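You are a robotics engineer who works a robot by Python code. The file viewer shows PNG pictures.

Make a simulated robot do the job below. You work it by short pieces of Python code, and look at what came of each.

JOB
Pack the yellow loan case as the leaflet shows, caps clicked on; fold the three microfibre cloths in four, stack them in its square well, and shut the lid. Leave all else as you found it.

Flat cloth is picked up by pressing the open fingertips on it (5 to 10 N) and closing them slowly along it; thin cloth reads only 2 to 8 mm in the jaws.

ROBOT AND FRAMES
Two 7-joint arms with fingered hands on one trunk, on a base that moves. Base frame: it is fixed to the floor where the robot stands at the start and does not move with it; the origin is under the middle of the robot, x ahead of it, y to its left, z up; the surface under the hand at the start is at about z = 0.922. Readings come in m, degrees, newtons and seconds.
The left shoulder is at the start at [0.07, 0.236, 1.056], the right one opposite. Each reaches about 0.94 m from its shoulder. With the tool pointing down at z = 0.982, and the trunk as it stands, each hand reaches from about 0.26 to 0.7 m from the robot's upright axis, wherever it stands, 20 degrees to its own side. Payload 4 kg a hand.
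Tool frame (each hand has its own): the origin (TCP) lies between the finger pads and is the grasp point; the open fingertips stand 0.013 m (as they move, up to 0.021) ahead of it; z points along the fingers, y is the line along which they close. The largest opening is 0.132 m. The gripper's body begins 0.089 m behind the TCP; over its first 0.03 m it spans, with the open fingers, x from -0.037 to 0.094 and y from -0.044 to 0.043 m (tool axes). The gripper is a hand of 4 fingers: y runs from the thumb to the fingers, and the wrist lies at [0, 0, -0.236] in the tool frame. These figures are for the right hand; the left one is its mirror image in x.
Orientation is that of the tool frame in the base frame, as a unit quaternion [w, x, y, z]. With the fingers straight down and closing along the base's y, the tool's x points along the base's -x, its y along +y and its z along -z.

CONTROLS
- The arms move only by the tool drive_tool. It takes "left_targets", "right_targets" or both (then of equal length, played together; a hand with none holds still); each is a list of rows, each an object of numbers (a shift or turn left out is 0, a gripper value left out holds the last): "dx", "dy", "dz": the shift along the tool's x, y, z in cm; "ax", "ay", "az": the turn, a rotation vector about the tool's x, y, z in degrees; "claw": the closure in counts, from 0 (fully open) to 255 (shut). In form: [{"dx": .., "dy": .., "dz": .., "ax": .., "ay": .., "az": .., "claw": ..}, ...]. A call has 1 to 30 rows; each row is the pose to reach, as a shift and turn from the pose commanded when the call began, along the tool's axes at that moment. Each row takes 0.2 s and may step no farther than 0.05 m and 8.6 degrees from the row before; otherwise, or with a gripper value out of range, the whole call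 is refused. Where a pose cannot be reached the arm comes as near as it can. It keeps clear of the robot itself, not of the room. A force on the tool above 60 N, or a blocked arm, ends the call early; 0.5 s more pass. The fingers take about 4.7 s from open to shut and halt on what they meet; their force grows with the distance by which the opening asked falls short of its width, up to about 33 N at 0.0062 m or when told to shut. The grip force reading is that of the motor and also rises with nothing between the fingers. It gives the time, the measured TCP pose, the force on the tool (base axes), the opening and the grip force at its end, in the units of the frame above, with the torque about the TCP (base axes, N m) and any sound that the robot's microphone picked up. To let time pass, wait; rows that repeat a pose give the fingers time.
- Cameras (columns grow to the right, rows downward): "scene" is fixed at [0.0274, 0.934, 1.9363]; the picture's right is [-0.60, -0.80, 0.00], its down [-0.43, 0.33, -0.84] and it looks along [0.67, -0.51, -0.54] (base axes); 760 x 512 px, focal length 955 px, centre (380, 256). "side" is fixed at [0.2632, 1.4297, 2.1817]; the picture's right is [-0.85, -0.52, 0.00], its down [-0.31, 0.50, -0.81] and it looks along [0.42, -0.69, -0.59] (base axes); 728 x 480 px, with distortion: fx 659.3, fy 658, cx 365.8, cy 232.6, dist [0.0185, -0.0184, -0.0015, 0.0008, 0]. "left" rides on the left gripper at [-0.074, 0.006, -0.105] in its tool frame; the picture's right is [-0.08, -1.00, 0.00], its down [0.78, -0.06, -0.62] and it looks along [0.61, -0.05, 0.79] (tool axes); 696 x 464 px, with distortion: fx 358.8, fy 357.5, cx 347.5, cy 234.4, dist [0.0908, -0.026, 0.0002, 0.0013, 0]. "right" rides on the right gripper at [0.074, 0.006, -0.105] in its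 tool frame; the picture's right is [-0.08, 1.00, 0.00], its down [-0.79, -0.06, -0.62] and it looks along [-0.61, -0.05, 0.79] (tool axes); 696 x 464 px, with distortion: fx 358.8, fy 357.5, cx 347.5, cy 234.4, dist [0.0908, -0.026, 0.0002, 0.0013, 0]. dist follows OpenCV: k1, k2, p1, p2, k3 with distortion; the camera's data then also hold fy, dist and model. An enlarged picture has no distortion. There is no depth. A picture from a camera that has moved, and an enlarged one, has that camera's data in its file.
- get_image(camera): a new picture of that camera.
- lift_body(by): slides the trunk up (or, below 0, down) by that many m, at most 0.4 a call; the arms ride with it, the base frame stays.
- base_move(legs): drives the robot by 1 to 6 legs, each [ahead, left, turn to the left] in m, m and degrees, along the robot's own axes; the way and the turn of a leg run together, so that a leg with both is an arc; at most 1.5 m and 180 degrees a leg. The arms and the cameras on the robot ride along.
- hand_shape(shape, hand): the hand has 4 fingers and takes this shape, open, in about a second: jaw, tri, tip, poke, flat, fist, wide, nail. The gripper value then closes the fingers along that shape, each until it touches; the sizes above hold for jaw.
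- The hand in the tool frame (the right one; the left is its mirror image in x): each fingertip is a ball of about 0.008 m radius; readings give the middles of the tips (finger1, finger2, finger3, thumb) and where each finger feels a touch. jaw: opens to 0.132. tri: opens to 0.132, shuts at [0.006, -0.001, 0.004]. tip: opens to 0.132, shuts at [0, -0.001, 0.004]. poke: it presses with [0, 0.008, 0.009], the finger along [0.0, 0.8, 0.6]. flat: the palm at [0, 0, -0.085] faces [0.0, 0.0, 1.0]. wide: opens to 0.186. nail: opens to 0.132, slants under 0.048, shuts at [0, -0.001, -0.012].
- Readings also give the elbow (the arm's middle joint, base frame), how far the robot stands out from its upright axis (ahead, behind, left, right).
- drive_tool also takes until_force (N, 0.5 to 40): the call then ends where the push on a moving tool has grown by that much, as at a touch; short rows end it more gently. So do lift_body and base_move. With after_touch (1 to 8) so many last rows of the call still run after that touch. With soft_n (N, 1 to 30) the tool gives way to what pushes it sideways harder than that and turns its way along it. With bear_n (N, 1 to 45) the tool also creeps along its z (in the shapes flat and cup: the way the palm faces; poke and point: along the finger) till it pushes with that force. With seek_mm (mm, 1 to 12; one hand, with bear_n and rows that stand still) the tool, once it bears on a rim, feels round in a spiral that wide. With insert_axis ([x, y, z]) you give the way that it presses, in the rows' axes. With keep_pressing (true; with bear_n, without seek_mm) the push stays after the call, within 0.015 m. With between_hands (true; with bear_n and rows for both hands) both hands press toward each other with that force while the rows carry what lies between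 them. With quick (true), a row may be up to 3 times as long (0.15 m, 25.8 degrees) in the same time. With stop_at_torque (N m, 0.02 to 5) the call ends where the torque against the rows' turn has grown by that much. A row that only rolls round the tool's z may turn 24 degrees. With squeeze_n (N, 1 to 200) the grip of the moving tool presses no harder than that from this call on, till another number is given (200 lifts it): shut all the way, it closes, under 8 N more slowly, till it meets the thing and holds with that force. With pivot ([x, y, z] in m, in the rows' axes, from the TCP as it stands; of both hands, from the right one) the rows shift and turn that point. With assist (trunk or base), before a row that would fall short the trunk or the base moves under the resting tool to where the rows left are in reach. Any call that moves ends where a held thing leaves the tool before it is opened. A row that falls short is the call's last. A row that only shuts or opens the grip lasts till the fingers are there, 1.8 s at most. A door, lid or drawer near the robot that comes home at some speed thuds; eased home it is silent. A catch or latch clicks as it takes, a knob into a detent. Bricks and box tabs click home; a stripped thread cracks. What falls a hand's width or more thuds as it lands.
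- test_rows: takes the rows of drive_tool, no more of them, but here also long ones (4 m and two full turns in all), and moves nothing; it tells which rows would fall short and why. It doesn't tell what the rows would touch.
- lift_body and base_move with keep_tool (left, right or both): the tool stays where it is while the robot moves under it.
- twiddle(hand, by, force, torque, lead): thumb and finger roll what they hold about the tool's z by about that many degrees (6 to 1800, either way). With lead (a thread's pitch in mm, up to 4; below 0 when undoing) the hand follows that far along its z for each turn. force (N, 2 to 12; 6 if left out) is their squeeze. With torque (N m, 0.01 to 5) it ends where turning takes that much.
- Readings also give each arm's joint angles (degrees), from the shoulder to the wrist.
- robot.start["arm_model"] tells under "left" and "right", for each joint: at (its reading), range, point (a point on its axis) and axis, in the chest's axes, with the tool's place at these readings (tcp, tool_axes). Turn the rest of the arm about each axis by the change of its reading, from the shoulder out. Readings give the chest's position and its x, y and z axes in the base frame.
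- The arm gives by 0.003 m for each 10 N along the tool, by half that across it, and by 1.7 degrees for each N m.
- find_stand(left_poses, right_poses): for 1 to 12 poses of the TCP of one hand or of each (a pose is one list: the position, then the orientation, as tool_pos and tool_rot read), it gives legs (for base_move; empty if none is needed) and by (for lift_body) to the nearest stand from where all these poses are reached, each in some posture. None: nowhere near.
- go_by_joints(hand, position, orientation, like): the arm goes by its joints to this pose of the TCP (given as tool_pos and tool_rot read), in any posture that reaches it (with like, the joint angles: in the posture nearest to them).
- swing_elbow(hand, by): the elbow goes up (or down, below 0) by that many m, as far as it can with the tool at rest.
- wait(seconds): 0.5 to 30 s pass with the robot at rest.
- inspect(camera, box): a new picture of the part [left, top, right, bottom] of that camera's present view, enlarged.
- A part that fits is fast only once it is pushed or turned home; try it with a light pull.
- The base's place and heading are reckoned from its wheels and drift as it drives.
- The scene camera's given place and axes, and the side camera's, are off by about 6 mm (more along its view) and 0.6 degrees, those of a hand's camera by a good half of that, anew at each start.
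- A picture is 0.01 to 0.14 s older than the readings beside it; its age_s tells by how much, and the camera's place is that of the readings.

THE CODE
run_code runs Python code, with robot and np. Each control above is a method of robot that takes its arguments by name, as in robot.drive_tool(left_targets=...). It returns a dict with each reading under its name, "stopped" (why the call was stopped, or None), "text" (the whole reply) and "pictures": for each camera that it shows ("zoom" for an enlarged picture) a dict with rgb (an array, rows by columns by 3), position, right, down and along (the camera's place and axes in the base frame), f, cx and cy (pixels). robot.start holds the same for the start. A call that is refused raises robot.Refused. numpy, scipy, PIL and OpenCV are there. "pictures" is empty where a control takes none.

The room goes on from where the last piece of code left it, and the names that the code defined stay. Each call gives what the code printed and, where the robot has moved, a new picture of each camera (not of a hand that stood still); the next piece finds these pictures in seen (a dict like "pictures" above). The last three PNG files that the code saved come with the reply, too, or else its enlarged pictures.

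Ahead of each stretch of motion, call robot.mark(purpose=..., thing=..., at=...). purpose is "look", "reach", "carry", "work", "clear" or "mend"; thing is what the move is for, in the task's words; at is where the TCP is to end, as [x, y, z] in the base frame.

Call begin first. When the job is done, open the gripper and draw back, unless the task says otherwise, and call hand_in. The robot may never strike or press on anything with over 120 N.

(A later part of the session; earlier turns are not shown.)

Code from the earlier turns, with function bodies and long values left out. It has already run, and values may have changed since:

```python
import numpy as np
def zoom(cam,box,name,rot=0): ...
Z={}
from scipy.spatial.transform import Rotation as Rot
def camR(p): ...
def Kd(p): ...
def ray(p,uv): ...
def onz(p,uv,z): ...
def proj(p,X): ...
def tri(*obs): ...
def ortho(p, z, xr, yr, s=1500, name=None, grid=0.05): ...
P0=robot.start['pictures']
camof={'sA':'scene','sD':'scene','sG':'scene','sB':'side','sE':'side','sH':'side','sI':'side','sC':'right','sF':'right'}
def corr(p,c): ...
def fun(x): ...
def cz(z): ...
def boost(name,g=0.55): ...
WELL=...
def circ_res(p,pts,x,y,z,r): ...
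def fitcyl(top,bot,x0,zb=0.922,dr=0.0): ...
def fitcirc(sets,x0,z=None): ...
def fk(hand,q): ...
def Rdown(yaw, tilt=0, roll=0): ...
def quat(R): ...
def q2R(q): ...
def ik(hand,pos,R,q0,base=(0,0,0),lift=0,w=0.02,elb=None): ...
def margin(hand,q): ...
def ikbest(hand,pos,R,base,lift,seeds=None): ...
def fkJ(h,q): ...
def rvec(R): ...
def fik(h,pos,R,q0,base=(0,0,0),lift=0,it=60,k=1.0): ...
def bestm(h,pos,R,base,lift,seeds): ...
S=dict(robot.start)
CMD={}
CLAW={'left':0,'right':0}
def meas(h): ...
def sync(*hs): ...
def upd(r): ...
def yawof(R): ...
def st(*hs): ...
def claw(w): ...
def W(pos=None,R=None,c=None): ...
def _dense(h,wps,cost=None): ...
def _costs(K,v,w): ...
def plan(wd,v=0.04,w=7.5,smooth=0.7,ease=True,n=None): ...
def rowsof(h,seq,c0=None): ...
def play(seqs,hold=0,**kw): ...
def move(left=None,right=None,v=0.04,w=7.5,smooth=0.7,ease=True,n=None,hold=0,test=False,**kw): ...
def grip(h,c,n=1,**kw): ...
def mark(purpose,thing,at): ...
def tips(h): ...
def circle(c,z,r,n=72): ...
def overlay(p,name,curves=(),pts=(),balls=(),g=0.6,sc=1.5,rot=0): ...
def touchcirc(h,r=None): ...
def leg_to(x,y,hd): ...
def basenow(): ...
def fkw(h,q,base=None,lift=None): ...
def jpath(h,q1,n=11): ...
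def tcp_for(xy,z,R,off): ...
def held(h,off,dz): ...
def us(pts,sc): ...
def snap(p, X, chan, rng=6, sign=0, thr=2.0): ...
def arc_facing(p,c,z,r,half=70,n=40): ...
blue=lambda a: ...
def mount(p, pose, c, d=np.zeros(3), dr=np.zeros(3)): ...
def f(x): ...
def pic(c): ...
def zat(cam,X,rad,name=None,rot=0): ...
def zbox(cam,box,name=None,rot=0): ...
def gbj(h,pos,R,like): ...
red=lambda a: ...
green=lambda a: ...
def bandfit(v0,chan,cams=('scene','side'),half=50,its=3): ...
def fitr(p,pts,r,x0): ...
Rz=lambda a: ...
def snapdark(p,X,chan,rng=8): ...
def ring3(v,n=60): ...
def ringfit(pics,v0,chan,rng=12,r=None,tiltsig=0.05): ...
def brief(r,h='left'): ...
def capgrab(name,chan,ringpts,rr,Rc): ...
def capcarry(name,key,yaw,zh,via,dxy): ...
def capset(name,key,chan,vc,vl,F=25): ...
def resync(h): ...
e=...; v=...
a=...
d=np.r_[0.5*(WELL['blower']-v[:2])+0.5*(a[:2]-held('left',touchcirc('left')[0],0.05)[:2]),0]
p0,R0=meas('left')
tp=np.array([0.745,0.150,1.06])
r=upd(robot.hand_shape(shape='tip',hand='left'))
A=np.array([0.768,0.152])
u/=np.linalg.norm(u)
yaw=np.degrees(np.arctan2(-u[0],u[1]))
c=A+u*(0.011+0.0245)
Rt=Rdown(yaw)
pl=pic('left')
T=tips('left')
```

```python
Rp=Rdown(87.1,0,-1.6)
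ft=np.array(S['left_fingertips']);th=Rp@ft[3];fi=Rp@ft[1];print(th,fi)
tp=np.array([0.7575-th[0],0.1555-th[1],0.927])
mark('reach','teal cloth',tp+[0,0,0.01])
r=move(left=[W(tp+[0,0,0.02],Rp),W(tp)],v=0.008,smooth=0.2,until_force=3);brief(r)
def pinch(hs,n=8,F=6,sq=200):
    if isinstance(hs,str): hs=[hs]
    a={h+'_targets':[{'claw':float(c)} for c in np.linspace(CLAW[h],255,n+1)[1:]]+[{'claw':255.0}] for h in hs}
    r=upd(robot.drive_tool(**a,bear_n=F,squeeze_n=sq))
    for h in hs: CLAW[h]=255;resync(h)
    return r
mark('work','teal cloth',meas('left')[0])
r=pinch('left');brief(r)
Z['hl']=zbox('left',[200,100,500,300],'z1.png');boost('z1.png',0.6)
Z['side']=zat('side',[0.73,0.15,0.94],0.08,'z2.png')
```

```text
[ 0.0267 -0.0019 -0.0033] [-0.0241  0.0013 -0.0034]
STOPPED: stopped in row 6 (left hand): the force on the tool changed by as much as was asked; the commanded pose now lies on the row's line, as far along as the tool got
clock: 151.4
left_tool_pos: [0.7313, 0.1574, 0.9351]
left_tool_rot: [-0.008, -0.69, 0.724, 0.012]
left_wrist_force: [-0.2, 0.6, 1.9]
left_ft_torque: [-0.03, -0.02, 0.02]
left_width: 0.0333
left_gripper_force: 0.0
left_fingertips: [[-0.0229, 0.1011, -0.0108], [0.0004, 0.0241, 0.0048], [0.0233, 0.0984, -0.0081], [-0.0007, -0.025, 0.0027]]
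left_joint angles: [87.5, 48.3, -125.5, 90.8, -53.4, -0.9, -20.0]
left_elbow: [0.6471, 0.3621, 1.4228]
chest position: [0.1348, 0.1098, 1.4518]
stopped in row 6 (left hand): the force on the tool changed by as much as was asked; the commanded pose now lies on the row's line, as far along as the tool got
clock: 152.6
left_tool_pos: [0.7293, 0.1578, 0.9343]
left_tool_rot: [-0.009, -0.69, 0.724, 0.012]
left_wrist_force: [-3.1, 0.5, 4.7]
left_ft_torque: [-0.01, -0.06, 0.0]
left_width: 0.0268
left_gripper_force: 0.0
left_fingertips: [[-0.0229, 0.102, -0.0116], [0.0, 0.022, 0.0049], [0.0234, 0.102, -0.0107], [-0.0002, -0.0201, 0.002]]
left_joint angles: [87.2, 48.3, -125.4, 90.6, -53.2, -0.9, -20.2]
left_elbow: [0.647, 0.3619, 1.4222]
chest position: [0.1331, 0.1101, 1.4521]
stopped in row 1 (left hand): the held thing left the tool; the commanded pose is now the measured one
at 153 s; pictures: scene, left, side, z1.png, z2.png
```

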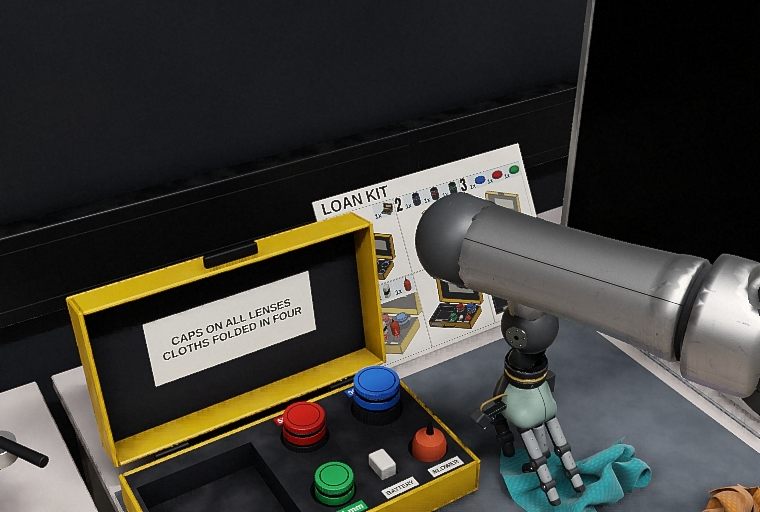

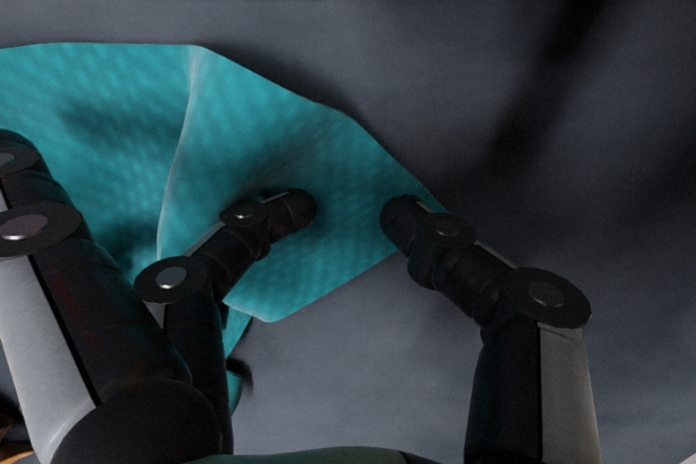

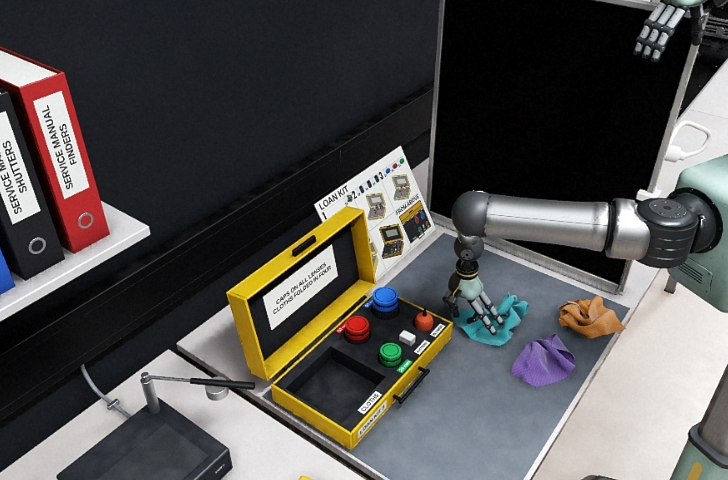

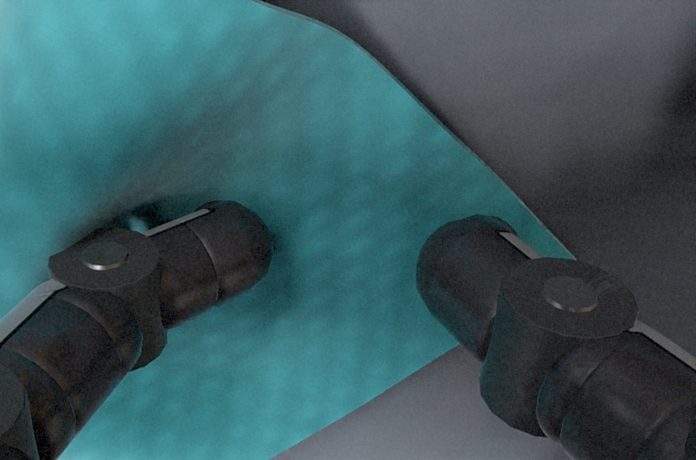

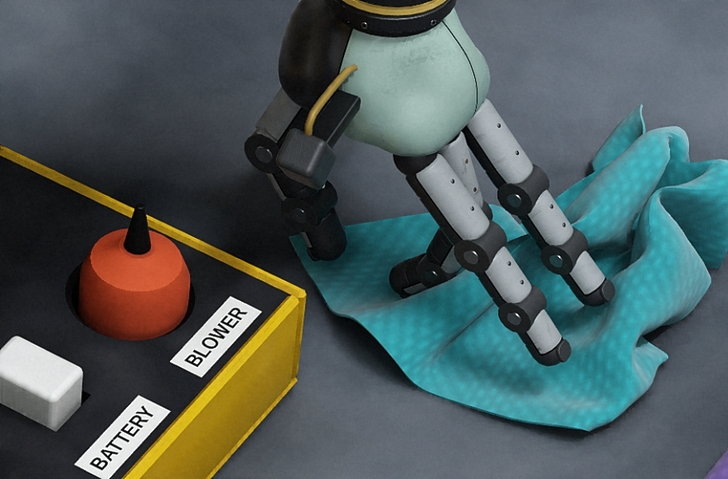

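```python
CLAW['left']=claw(0.027)
print(onz(Z['side'],(289,237),0.924),onz(Z['hl'],[(400,85),(575,257),(275,458),(460,345)],0.923))
p0,R0=meas('left');Rp=Rdown(87.1,0,-4.2)
mark('work','teal cloth',[0.7315,0.157,0.935])
move(left=[W([0.7325,0.1568,0.9375],Rp,claw(0.034))],n=3);st('left');print(tips('left'))
r=move(left=[W([0.7325,0.1568,0.928])],v=0.004,until_force=4);brief(r);print(tips('left'))
Z['hl']=zbox('left',[200,100,500,300],'z1.png');boost('z1.png',0.6)
```

```text
[0.7673 0.1498 0.924 ] [[0.7359 0.1866 0.923 ]
 [0.7677 0.1575 0.923 ]
 [0.7156 0.1041 0.923 ]
 [0.7505 0.137  0.923 ]]
t 153.7 stopped: None base [0.1345, 0.1102, -30.4] chest z 1.4519
left pos [0.7343 0.1572 0.9386] yaw 87.3 z [-0.073  0.005 -0.997] F [0.3, -0.1, 0.9] T [0.01, 0.0, -0.01] w 0.0369 g 7.6 
   q [87.5, 47.6, -125.0, 87.9, -54.6, 3.3, -21.7] elb [0.648, 0.357, 1.4231] 
   tips [[-0.0229, 0.1037, -0.0116], [0.0005, 0.0247, 0.0056], [0.0234, 0.102, -0.0107], [0.0007, -0.033, 0.0053]]
[[0.6329 0.1848 0.9578]
 [0.7093 0.1579 0.9348]
 [0.6324 0.1385 0.9567]
 [0.7668 0.155  0.9309]]
STOPPED: stopped in row 2 (left hand): the held thing left the tool; the commanded pose is now the measured one
clock: 154.3
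left_tool_pos: [0.7338, 0.1572, 0.9357]
left_tool_rot: [-0.025, -0.69, 0.723, 0.028]
left_wrist_force: [-0.9, 1.0, 3.2]
left_ft_torque: [0.06, -0.1, 0.03]
left_width: 0.0321
left_gripper_force: 0.0
left_fingertips: [[-0.023, 0.102, -0.0123], [-0.0001, 0.0226, 0.0056], [0.0239, 0.1013, -0.0118], [0.0005, -0.0242, 0.0028]]
left_joint angles: [87.2, 47.4, -125.0, 87.7, -54.4, 3.3, -21.7]
left_elbow: [0.648, 0.3561, 1.4219]
chest position: [0.1345, 0.1102, 1.4519]
stopped in row 2 (left hand): the held thing left the tool; the commanded pose is now the measured one
[[0.6342 0.1848 0.9557]
 [0.7109 0.1584 0.9318]
 [0.6327 0.138  0.955 ]
 [0.7577 0.1556 0.9311]]
at 154 s; pictures: scene, left, side, z1.png
```

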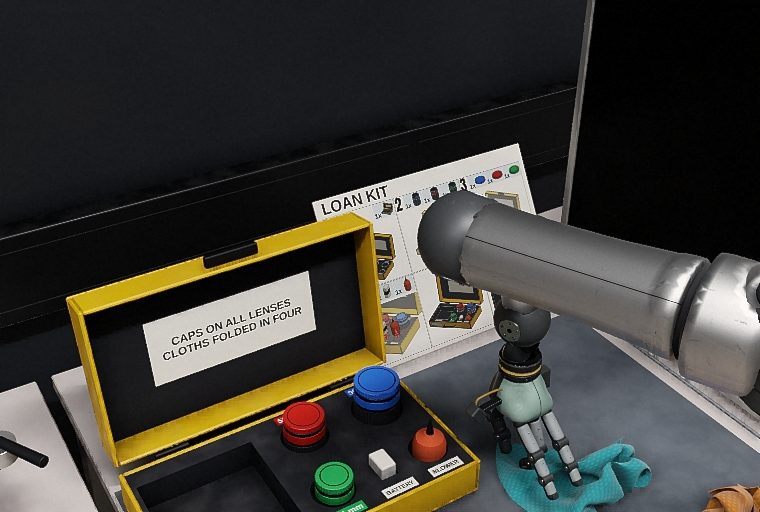

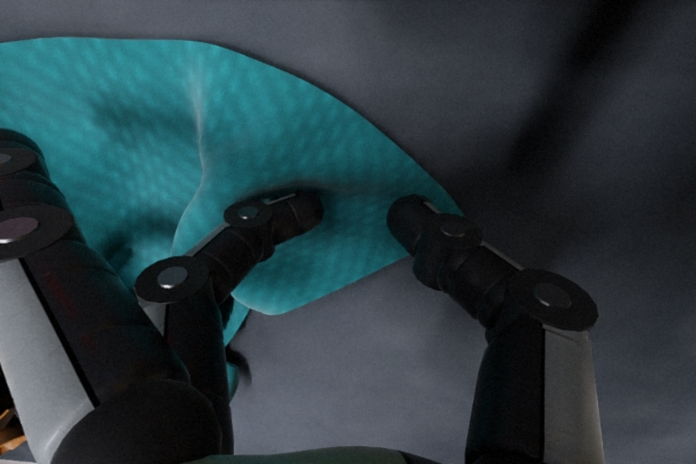

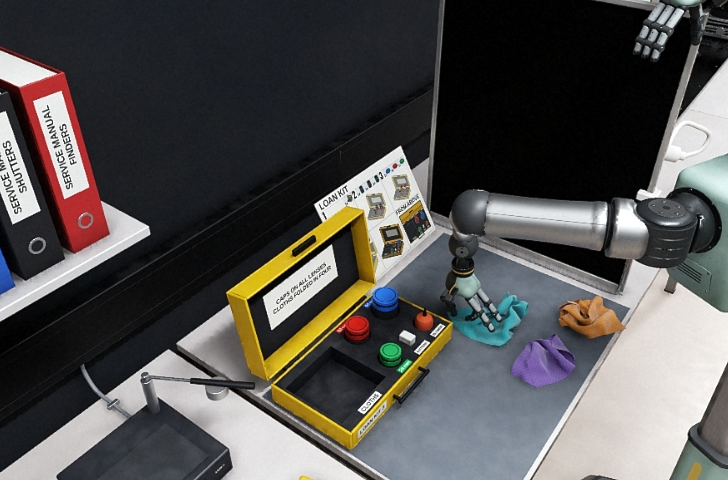

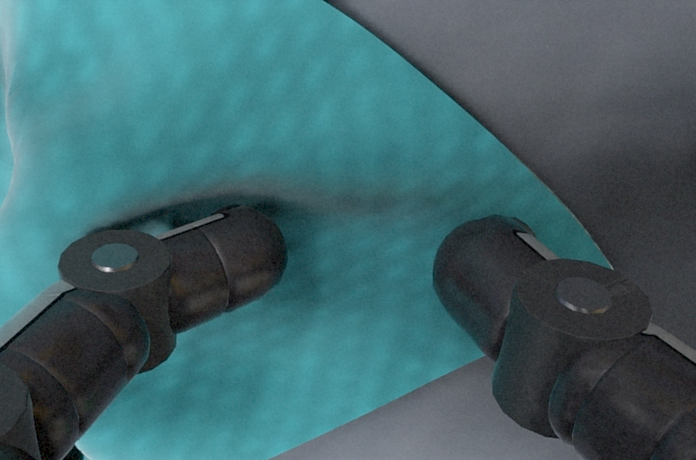

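```python
CLAW['left']=claw(0.032)
r=pinch('left',n=8,F=7);brief(r)
Z['hl']=zbox('left',[200,100,500,300],'z1.png');boost('z1.png',0.6)
Z['side']=zat('side',[0.73,0.15,0.94],0.08,'z2.png')
```

```text
clock: 155.6
left_tool_pos: [0.733, 0.1569, 0.9349]
left_tool_rot: [-0.025, -0.689, 0.724, 0.027]
left_wrist_force: [-2.1, 0.1, 4.0]
left_ft_torque: [0.03, 0.03, -0.01]
left_width: 0.0269
left_gripper_force: 0.1
left_fingertips: [[-0.0231, 0.103, -0.0116], [0.0001, 0.0209, 0.0047], [0.0239, 0.1013, -0.0118], [0.0, -0.0209, 0.0037]]
left_joint angles: [86.9, 47.3, -125.0, 87.5, -54.3, 3.2, -21.8]
left_elbow: [0.648, 0.356, 1.421]
chest position: [0.1334, 0.11, 1.452]
stopped in row 1 (left hand): the held thing left the tool; the commanded pose is now the measured one
at 156 s; pictures: scene, left, side, z1.png, z2.png
```

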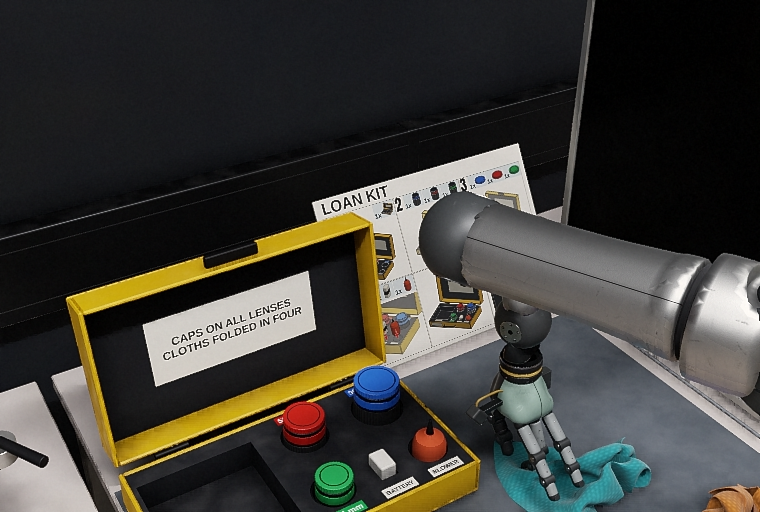

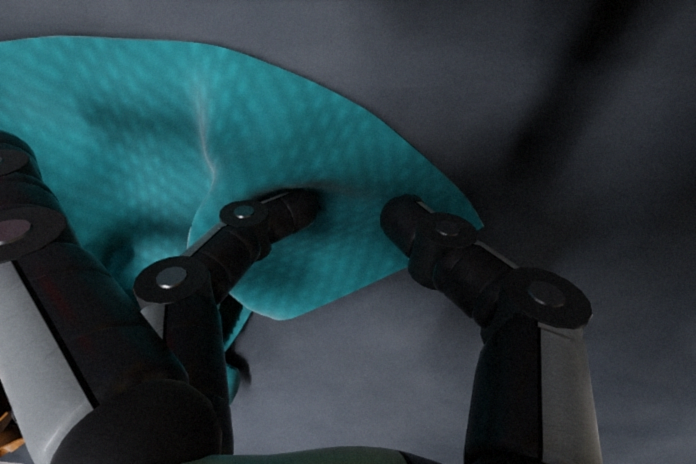

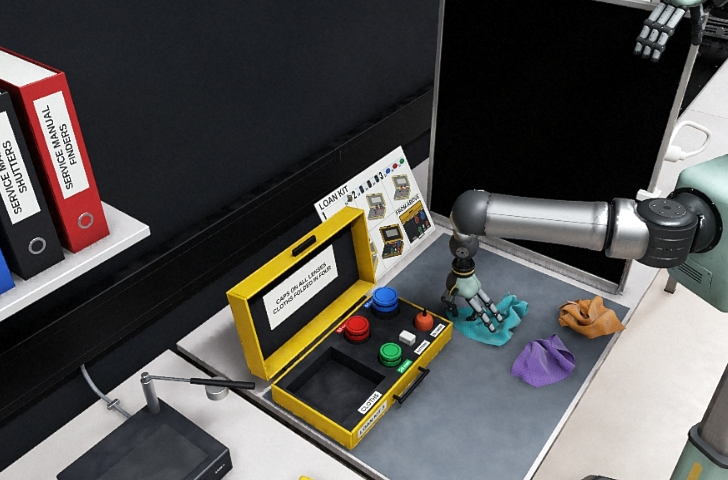

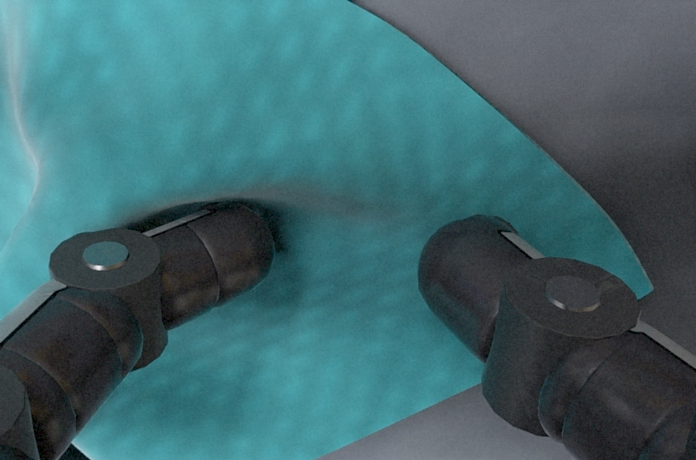

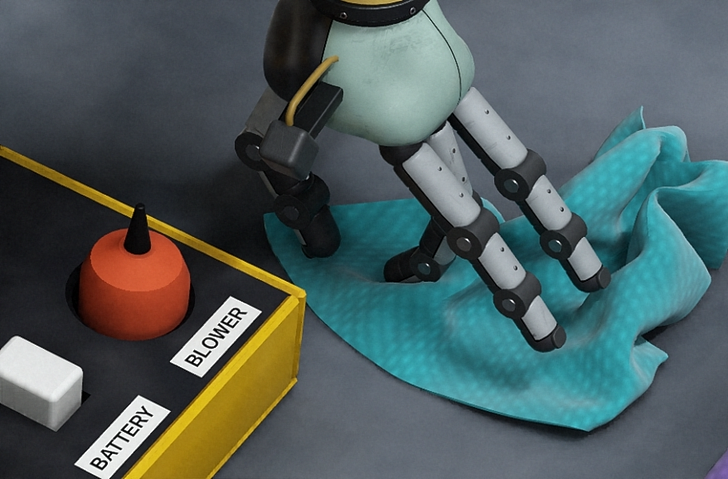

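```python
cA=tri((Z['hl'],(652,291)),(corr(Z['side'],[0,0.0065,-0.001,0,0,0]*np.ones(6)),(264,215)));print(cA,onz(Z['hl'],(652,291),0.924),onz(Z['side'],(264,215),0.924))
print(onz(Z['hl'],[(420,35),(560,170),(320,458),(478,386)],0.923))
A=onz(Z['hl'],(652,291),0.924)[:2]
CLAW['left']=claw(0.027);sync('left')
Rp=Rdown(87.1,0,-3.6)
tp=np.array([A[0]-0.012-0.0255,A[1]+0.004,0.941]);print(tp)
mark('mend','teal cloth',tp)
p0=meas('left')[0]
move(left=[W(p0+[0,0,0.008],None),W(tp+[0,0,0.002],Rp,claw(0.035))],n=4,hold=3);st('left');print(tips('left'))
pl=pic('left');T=tips('left')
overlay(pl,'o1.png',pts=[[*t[:2],0.924] for t in T[[1,3]]],balls=T,g=0.7)
```

```text
(array([0.781 , 0.1566, 0.9307]), array([0.0003, 0.0003])) [0.784  0.1518 0.924 ] [0.7838 0.1423 0.924 ]
[[0.741  0.193  0.923 ]
 [0.7646 0.173  0.923 ]
 [0.7276 0.1026 0.923 ]
 [0.7578 0.1262 0.923 ]]
[0.7465 0.1558 0.941 ]
t 157.2 stopped: None base [0.1344, 0.1102, -30.4] chest z 1.4519
left pos [0.7475 0.1561 0.9421] yaw 87.3 z [-0.062  0.007 -0.998] F [0.1, -0.2, 0.4] T [0.03, 0.03, 0.0] w 0.0347 g 0.1 
   q [87.7, 46.9, -124.8, 85.8, -55.1, 4.1, -22.8] elb [0.6492, 0.3531, 1.4239] 
   tips [[-0.0231, 0.103, -0.0116], [0.0001, 0.0248, 0.0049], [0.0239, 0.1013, -0.0118], [-0.0004, -0.0274, 0.0041]]
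[[0.6466 0.1839 0.9602]
 [0.7225 0.1572 0.9388]
 [0.6461 0.1368 0.9601]
 [0.7746 0.1553 0.9363]]
at 157 s; pictures: scene, left, side, o1.png
```

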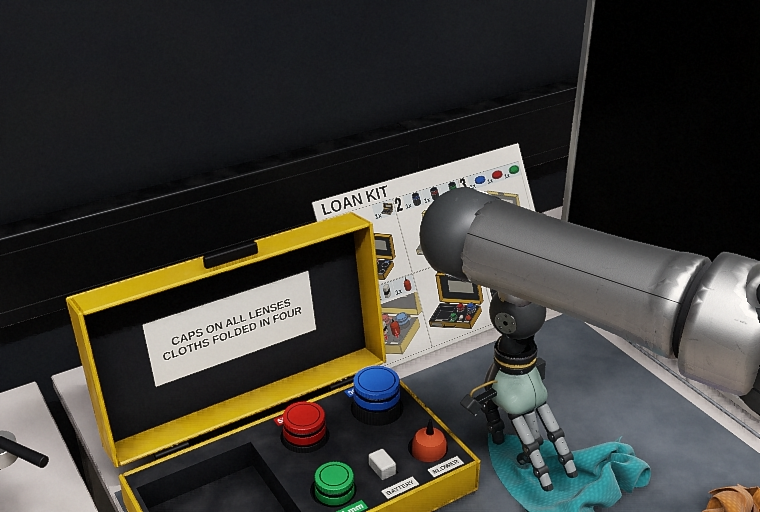

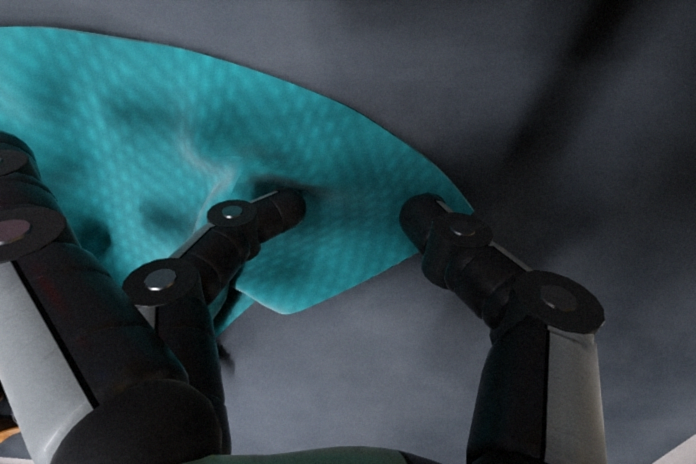

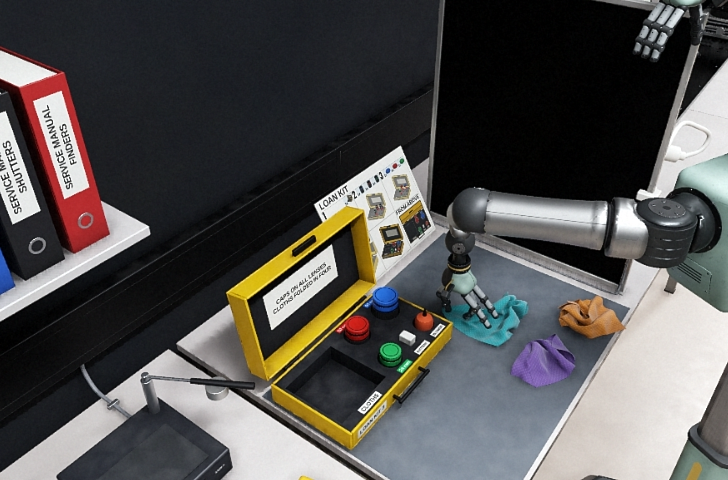

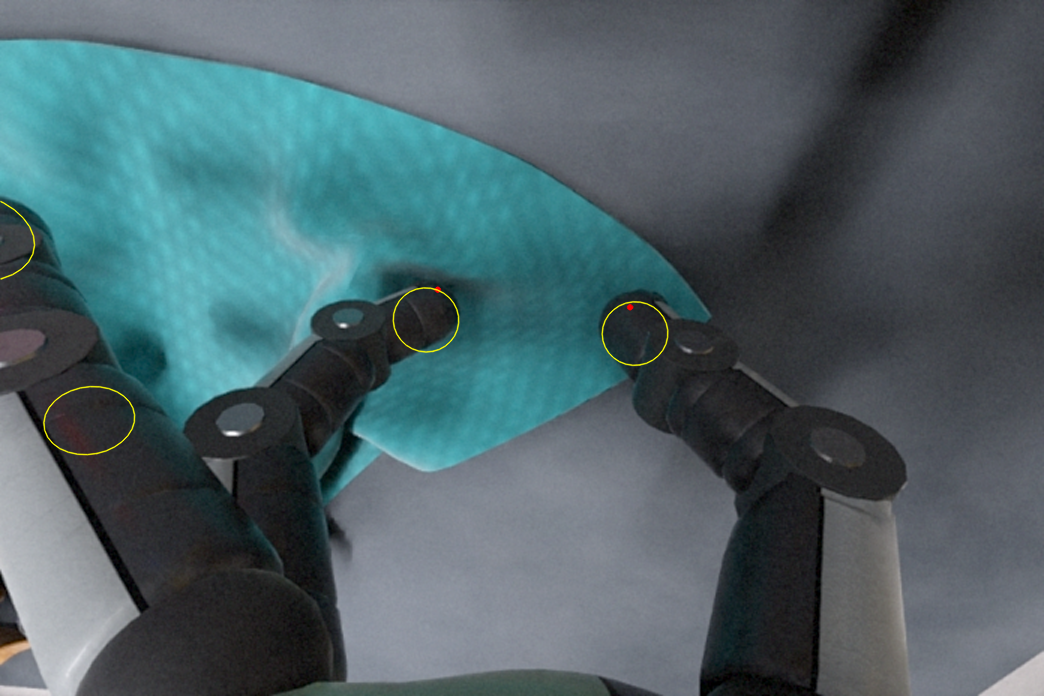

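```python
mark('work','teal cloth',[0.7475,0.156,0.935])
p0=CMD['left'][0].copy()
r=move(left=[W(p0+[0.002,-0.002,-0.016])],v=0.005,until_force=3);print(meas('left')[0],S['left_wrist_force'])
def pinch(hs,F=7,sq=200,n=1):
    if isinstance(hs,str): hs=[hs]
    r=upd(robot.drive_tool(**{h+'_targets':[{},{},{}]+[{'claw':255.0}]*n for h in hs},bear_n=F,squeeze_n=sq))
    for h in hs: CLAW[h]=255;resync(h)
    return r
r=pinch('left',F=7,n=2);brief(r)
Z['hl']=zbox('left',[200,100,500,300],'z1.png');boost('z1.png',0.6)
Z['side']=zat('side',[0.74,0.15,0.94],0.08,'z2.png')
```

```text
STOPPED: stopped in row 4 (left hand): the force on the tool changed by as much as was asked; the commanded pose now lies on the row's line, as far along as the tool got
[0.7487 0.1557 0.9368] [0.0, 0.0, 1.6]
clock: 162.3
left_tool_pos: [0.7493, 0.155, 0.9341]
left_tool_rot: [-0.018, -0.691, 0.723, 0.022]
left_wrist_force: [2.0, 1.4, 6.3]
left_mean force: [1.87, 1.2, 5.82]
left_ft_torque: [0.03, -0.11, 0.03]
left_width: 0.0072
left_gripper_force: 33.0
left_fingertips: [[-0.0224, 0.0797, 0.0031], [-0.0005, -0.0065, -0.0003], [0.0231, 0.0798, 0.0023], [0.0001, -0.0176, 0.0025]]
left_joint angles: [86.5, 46.3, -124.5, 84.5, -54.2, 3.7, -23.0]
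left_elbow: [0.6491, 0.35, 1.419]
chest position: [0.134, 0.1103, 1.4519]
at 162 s; pictures: scene, left, side, z1.png, z2.png
```

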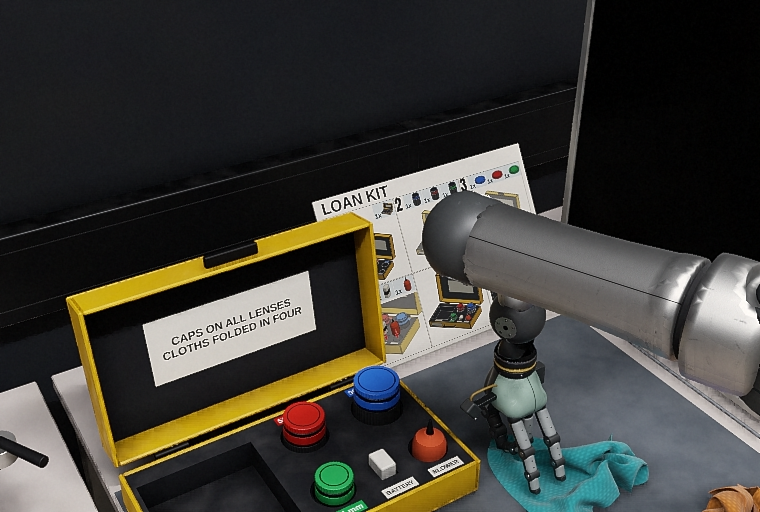

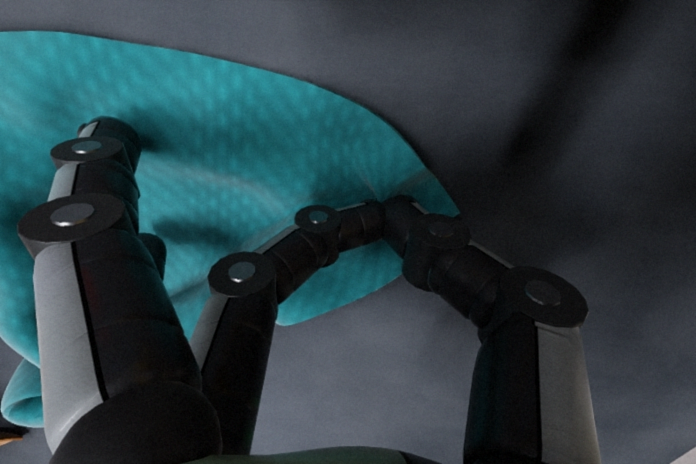

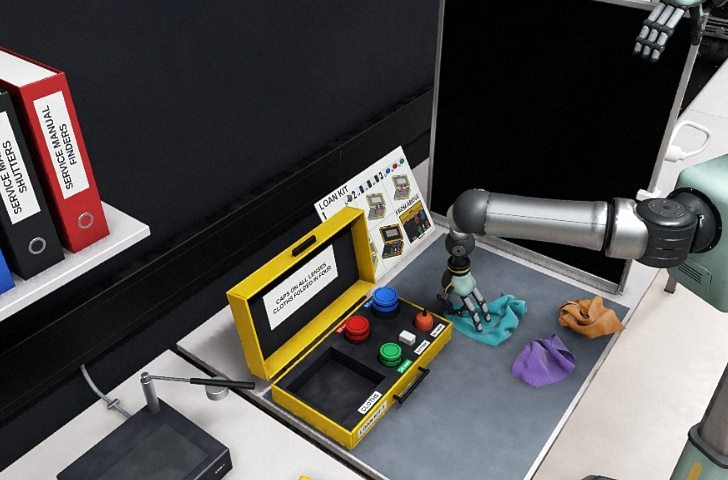

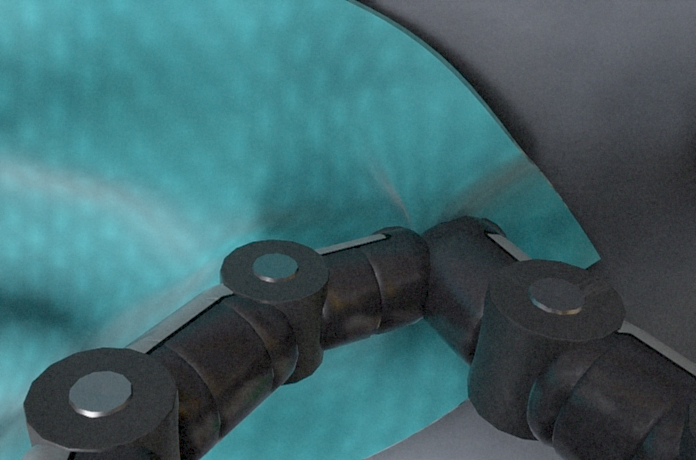

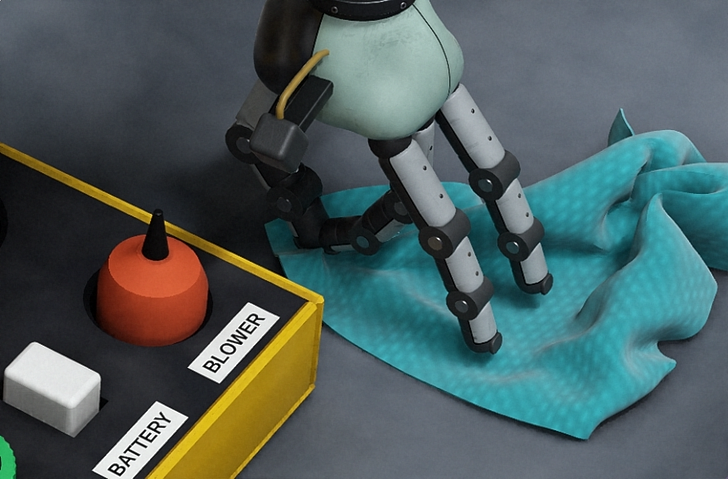

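```python
p0,R0=meas('left')
mark('carry','teal cloth',p0+[0,0,0.04])
r=move(left=[W(p0+[-0.005,0,0.04],R0)],v=0.012);brief(r)
Z['hl']=zbox('left',[200,100,500,300],'z1.png');boost('z1.png',0.6)
Z['side']=zat('side',[0.74,0.15,0.95],0.08,'z2.png')
```

```text
clock: 163.9
left_tool_pos: [0.7427, 0.1555, 0.9754]
left_tool_rot: [-0.022, -0.69, 0.723, 0.024]
left_wrist_force: [0.2, -0.2, -0.3]
left_ft_torque: [0.03, 0.05, 0.0]
left_width: 0.007
left_gripper_force: 33.2
left_fingertips: [[-0.0229, 0.077, 0.0045], [-0.0005, -0.0065, -0.0003], [0.0229, 0.0774, 0.0025], [0.0001, -0.0176, 0.0025]]
left_joint angles: [91.3, 49.5, -123.1, 90.4, -59.2, 3.8, -21.4]
left_elbow: [0.6459, 0.367, 1.441]
chest position: [0.1343, 0.1102, 1.4519]
at 164 s; pictures: scene, left, side, z1.png, z2.png
```

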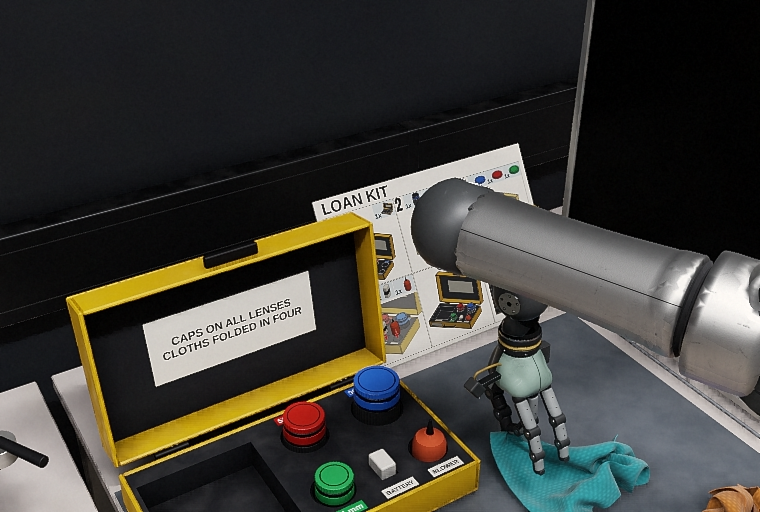

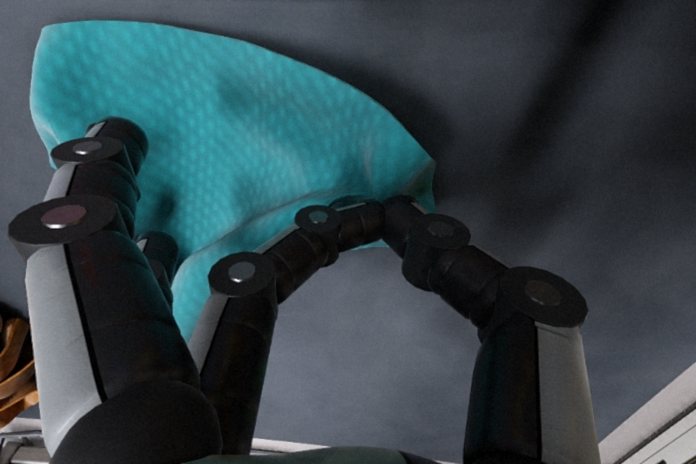

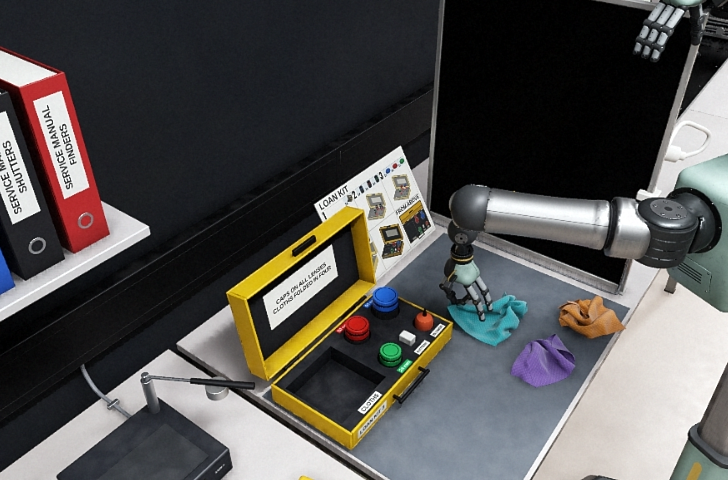

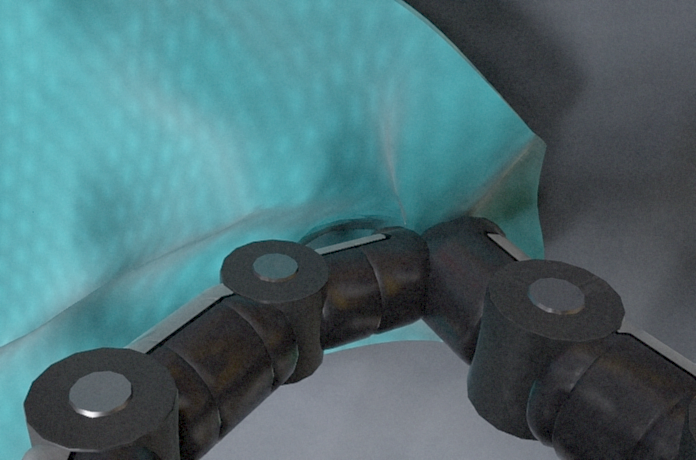

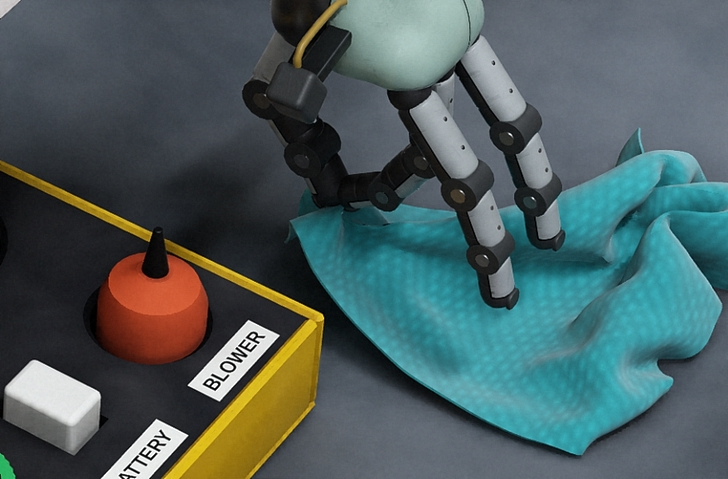

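```python
p0,R0=CMD['left']
R1=Rdown(120)
wp=[W([0.71,0.16,1.12],Rdown(95)),W([0.68,0.19,1.27],Rdown(105)),W([0.60,0.43,1.29],R1)]
move(left=wp,test=True)
b,l=basenow()
for w_ in wp:
    m,q,P=bestm('left',w_[0],w_[1],b,l,[S['left_joint angles'],[150,50,-140,100,-40,50,0]]);print(round(m),q.round(),P[3].round(2))
camof['cl2']='left'
for z in (0.2,0.25,0.3): print(z,onz(Z['cl2'],[(290,288),(245,403),(198,432)],z).round(2).tolist(),onz(P0['side'],[(640,470),(665,468)],z).round(2).tolist())
```

```text
16 rows: left hand would fall short: row 11, 12, 13, 14, 15, 16 (row 11: joint 3, 5 at its end (1 is at the shoulder); short by 0.038 m and 2.0 degrees; another posture of the arm reaches the last pose; with assist the robot looks for a place from which the rows are in reach)
left fingertips at the last pose, as now bent (base frame): [[0.523, 0.414, 1.287], [0.607, 0.436, 1.29], [0.545, 0.373, 1.288], [0.617, 0.441, 1.288]]
14 [ 116.   57. -129.  113.  -70.    7.   -2.] [0.63 0.41 1.53]
5 [ 147.   58. -138.  121.  -79.   25.    9.] [0.57 0.46 1.61]
1 [ 45. 127. -36. 131. -83.  29. -11.] [0.36 0.59 1.61]
0.2 [[0.09, -0.27, 0.2], [-0.11, -0.26, 0.2], [-0.18, -0.2, 0.2]] [[0.17, -0.21, 0.2], [0.1, -0.26, 0.2]]
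0.25 [[0.11, -0.25, 0.25], [-0.09, -0.24, 0.25], [-0.15, -0.18, 0.25]] [[0.17, -0.17, 0.25], [0.1, -0.22, 0.25]]
0.3 [[0.13, -0.22, 0.3], [-0.06, -0.22, 0.3], [-0.12, -0.16, 0.3]] [[0.17, -0.13, 0.3], [0.11, -0.18, 0.3]]
at 164 s; pictures: scene, side
```

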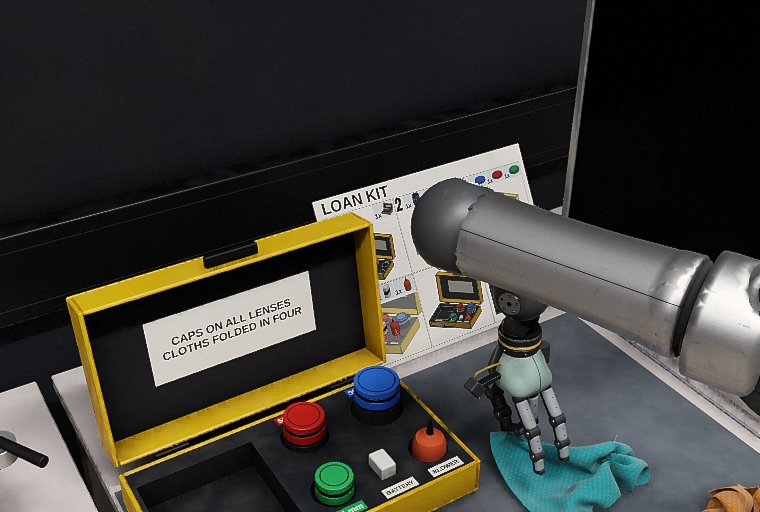

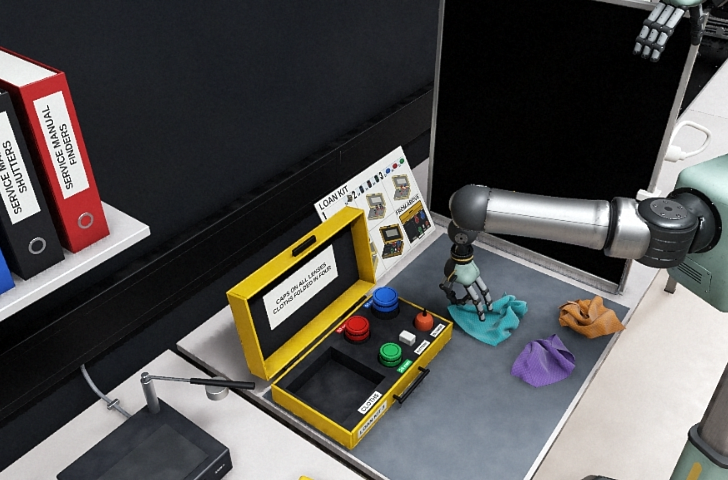

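```python
def Rl(yaw,az=0,tilt=0,roll=0):
    a=np.radians(az);ax=np.array([np.sin(a),-np.cos(a),0])
    return Rot.from_rotvec(ax*np.radians(tilt)).as_matrix()@Rdown(yaw,0,roll)
print(Rl(0,0,30)[:,2])
STAND=(0.14,0.40,-5)
wp=[W([0.715,0.16,1.12],Rl(95,-30,10)),W([0.69,0.19,1.265],Rl(105,-30,25)),W([0.62,0.40,1.285],Rl(125,-25,35))]
move(left=wp,test=True)
for bb in (b,STAND):
    m,q,P=bestm('left',wp[-1][0],wp[-1][1],bb,l,[S['left_joint angles'],[100,30,-120,100,-60,0,0]]);print(round(m),q.round(),P[3].round(2))
```

```text
[ 0.5    0.    -0.866]
15 rows: left hand would fall short: row 10, 11, 12, 13, 14, 15 (row 10: joint 1, 3, 4, 5 at its end (1 is at the shoulder); short by 0.034 m and 4.0 degrees; the last pose is in reach with the trunk moved by -0.1 m; with assist the robot looks for a place from which the rows are in reach)
left fingertips at the last pose, as now bent (base frame): [[0.556, 0.372, 1.249], [0.626, 0.406, 1.287], [0.575, 0.337, 1.272], [0.635, 0.413, 1.289]]
-3 [ 91. 141. -66. 147. -70.  11. -11.] [0.22 0.61 1.46]
8 [ 130.   26. -111.  136.  -62.  -11.   59.] [0.5  0.73 1.66]
at 164 s; pictures: scene, side
```

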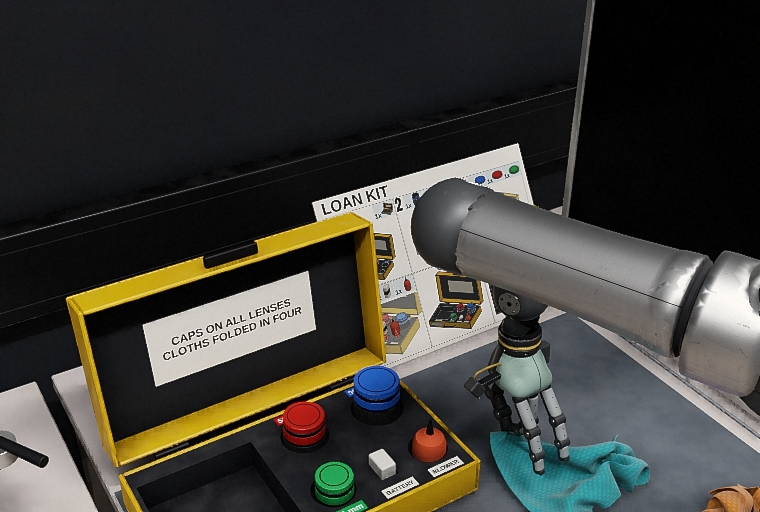

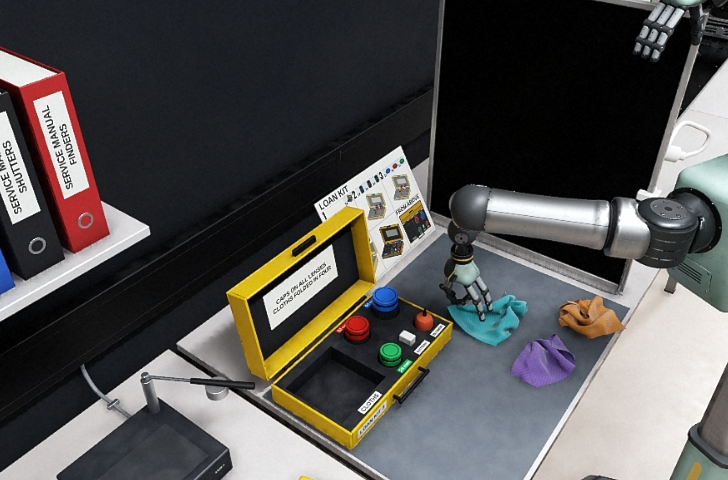

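```python
STAND=(0.04,0.41,-5)
for end in [W([0.68,0.25,1.28],Rl(110,-70,22)),W([0.66,0.28,1.28],Rl(110,-80,22)),W([0.66,0.28,1.28],Rl(110,-90,30))]:
    wp=[W([0.715,0.16,1.12],Rl(95,-70,8)),W([0.70,0.18,1.25],Rl(103,-70,18)),end]
    move(left=wp,test=True)
    q=S['left_joint angles']
    for t in (0,0.33,0.66,1):
        bb=np.array(b)*(1-t)+np.array(STAND)*t
        m,q,P=bestm('left',end[0],end[1],bb,l,[q]);print('  ',round(m),q.round(),P[3].round(2))
for nm,h,p_,R_ in [('Lhi','left',[0.52,0.57,1.19],Rl(225,-60,15)),('Rhi','right',[0.52,0.35,1.19],Rl(-45,60,15)),('Lfar','left',[0.68,0.57,0.95],Rl(225)),('Rfar','right',[0.68,0.35,0.95],Rl(-45)),('Lnear','left',[0.45,0.57,0.94],Rl(225)),('Rnear','right',[0.45,0.35,0.94],Rl(-45)),('Ror','right',[0.36,-0.04,0.94],Rl(0)),('Rpu','right',[0.48,0.2,0.94],Rl(0))]:
    m,q,P=bestm(h,p_,R_,STAND,l,[[85,40,-110,100,-60,0,0],[85,40,-110,100,-60,0,90]]);print(nm,round(m),q.round(),P[3].round(2))
```

```text
11 rows: left hand would fall short: row 10, 11 (row 10: joint 5 at its end (1 is at the shoulder); short by 0.027 m and 3.0 degrees; another posture of the arm reaches the last pose; with assist the robot looks for a place from which the rows are in reach)
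left fingertips at the last pose, as now bent (base frame): [[0.601, 0.244, 1.268], [0.687, 0.254, 1.28], [0.615, 0.204, 1.287], [0.698, 0.257, 1.279]]
   -5 [107.  95. -80. 129. -89.  17.  -2.] [0.49 0.58 1.46]
   15 [ 126.   63. -113.  118.  -69.   16.   10.] [0.51 0.62 1.55]
   27 [ 120.   33. -114.   98.  -57.   20.   15.] [0.5  0.61 1.6 ]
   24 [ 115.    1. -114.   66.  -54.   30.   11.] [0.45 0.59 1.59]
12 rows: left hand would fall short: row 10, 11, 12 (row 10: joint 3, 5 at its end (1 is at the shoulder); short by 0.021 m and 2.0 degrees; another posture of the arm reaches the last pose; with assist the robot looks for a place from which the rows are in reach)
left fingertips at the last pose, as now bent (base frame): [[0.581, 0.275, 1.274], [0.667, 0.284, 1.28], [0.595, 0.235, 1.292], [0.678, 0.287, 1.277]]
   -2 [ 80. 102. -56. 128. -86.  24.  -7.] [0.45 0.59 1.48]
   11 [ 124.   69. -108.  119.  -73.   20.    7.] [0.5  0.64 1.53]
   26 [ 120.   38. -113.  102.  -58.   23.   13.] [0.49 0.65 1.59]
   30 [ 115.    7. -113.   73.  -53.   31.   12.] [0.45 0.62 1.59]
12 rows: left hand would fall short: row 10, 11, 12 (row 10: joint 5 at its end (1 is at the shoulder); short by 0.029 m and 4.0 degrees; another posture of the arm reaches the last pose; with assist the robot looks for a place from which the rows are in reach)
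left fingertips at the last pose, as now bent (base frame): [[0.58, 0.276, 1.28], [0.667, 0.284, 1.279], [0.595, 0.239, 1.302], [0.677, 0.286, 1.276]]
   11 [ 68. 108. -54. 125. -73.  33. -11.] [0.42 0.6  1.5 ]
   10 [105.  75. -88. 116. -74.  23.   1.] [0.49 0.66 1.49]
   24 [ 110.   45. -101.  100.  -60.   24.    8.] [0.5  0.68 1.54]
   30 [ 109.   13. -105.   74.  -54.   31.    8.] [0.46 0.66 1.56]
Lhi 17 [ 114.   57. -111.  127.  -67.    6.  120.] [0.36 0.89 1.53]
Rhi 24 [ 111.   25. -108.  114.  -60.    7.  130.] [0.39 0.02 1.56]
Lfar 23 [  82.   21. -117.   59.  -61.    8.   92.] [0.47 0.71 1.39]
Rfar 6 [  79.  -17. -138.   25.  -56.   33.   97.] [0.42 0.26 1.37]
Lnear 23 [  80.   40. -118.  113.  -61.  -20.  119.] [0.42 0.82 1.39]
Rnear 22 [  82.   10. -118.   98.  -62.  -12.  127.] [0.43 0.1  1.39]
Ror 29 [  80.   76. -118.  111.  -55.  -15.   26.] [ 0.17 -0.17  1.42]
Rpu 25 [  83.   32. -119.  101.  -59.  -11.   62.] [ 0.38 -0.02  1.4 ]
at 164 s; pictures: scene, side
```

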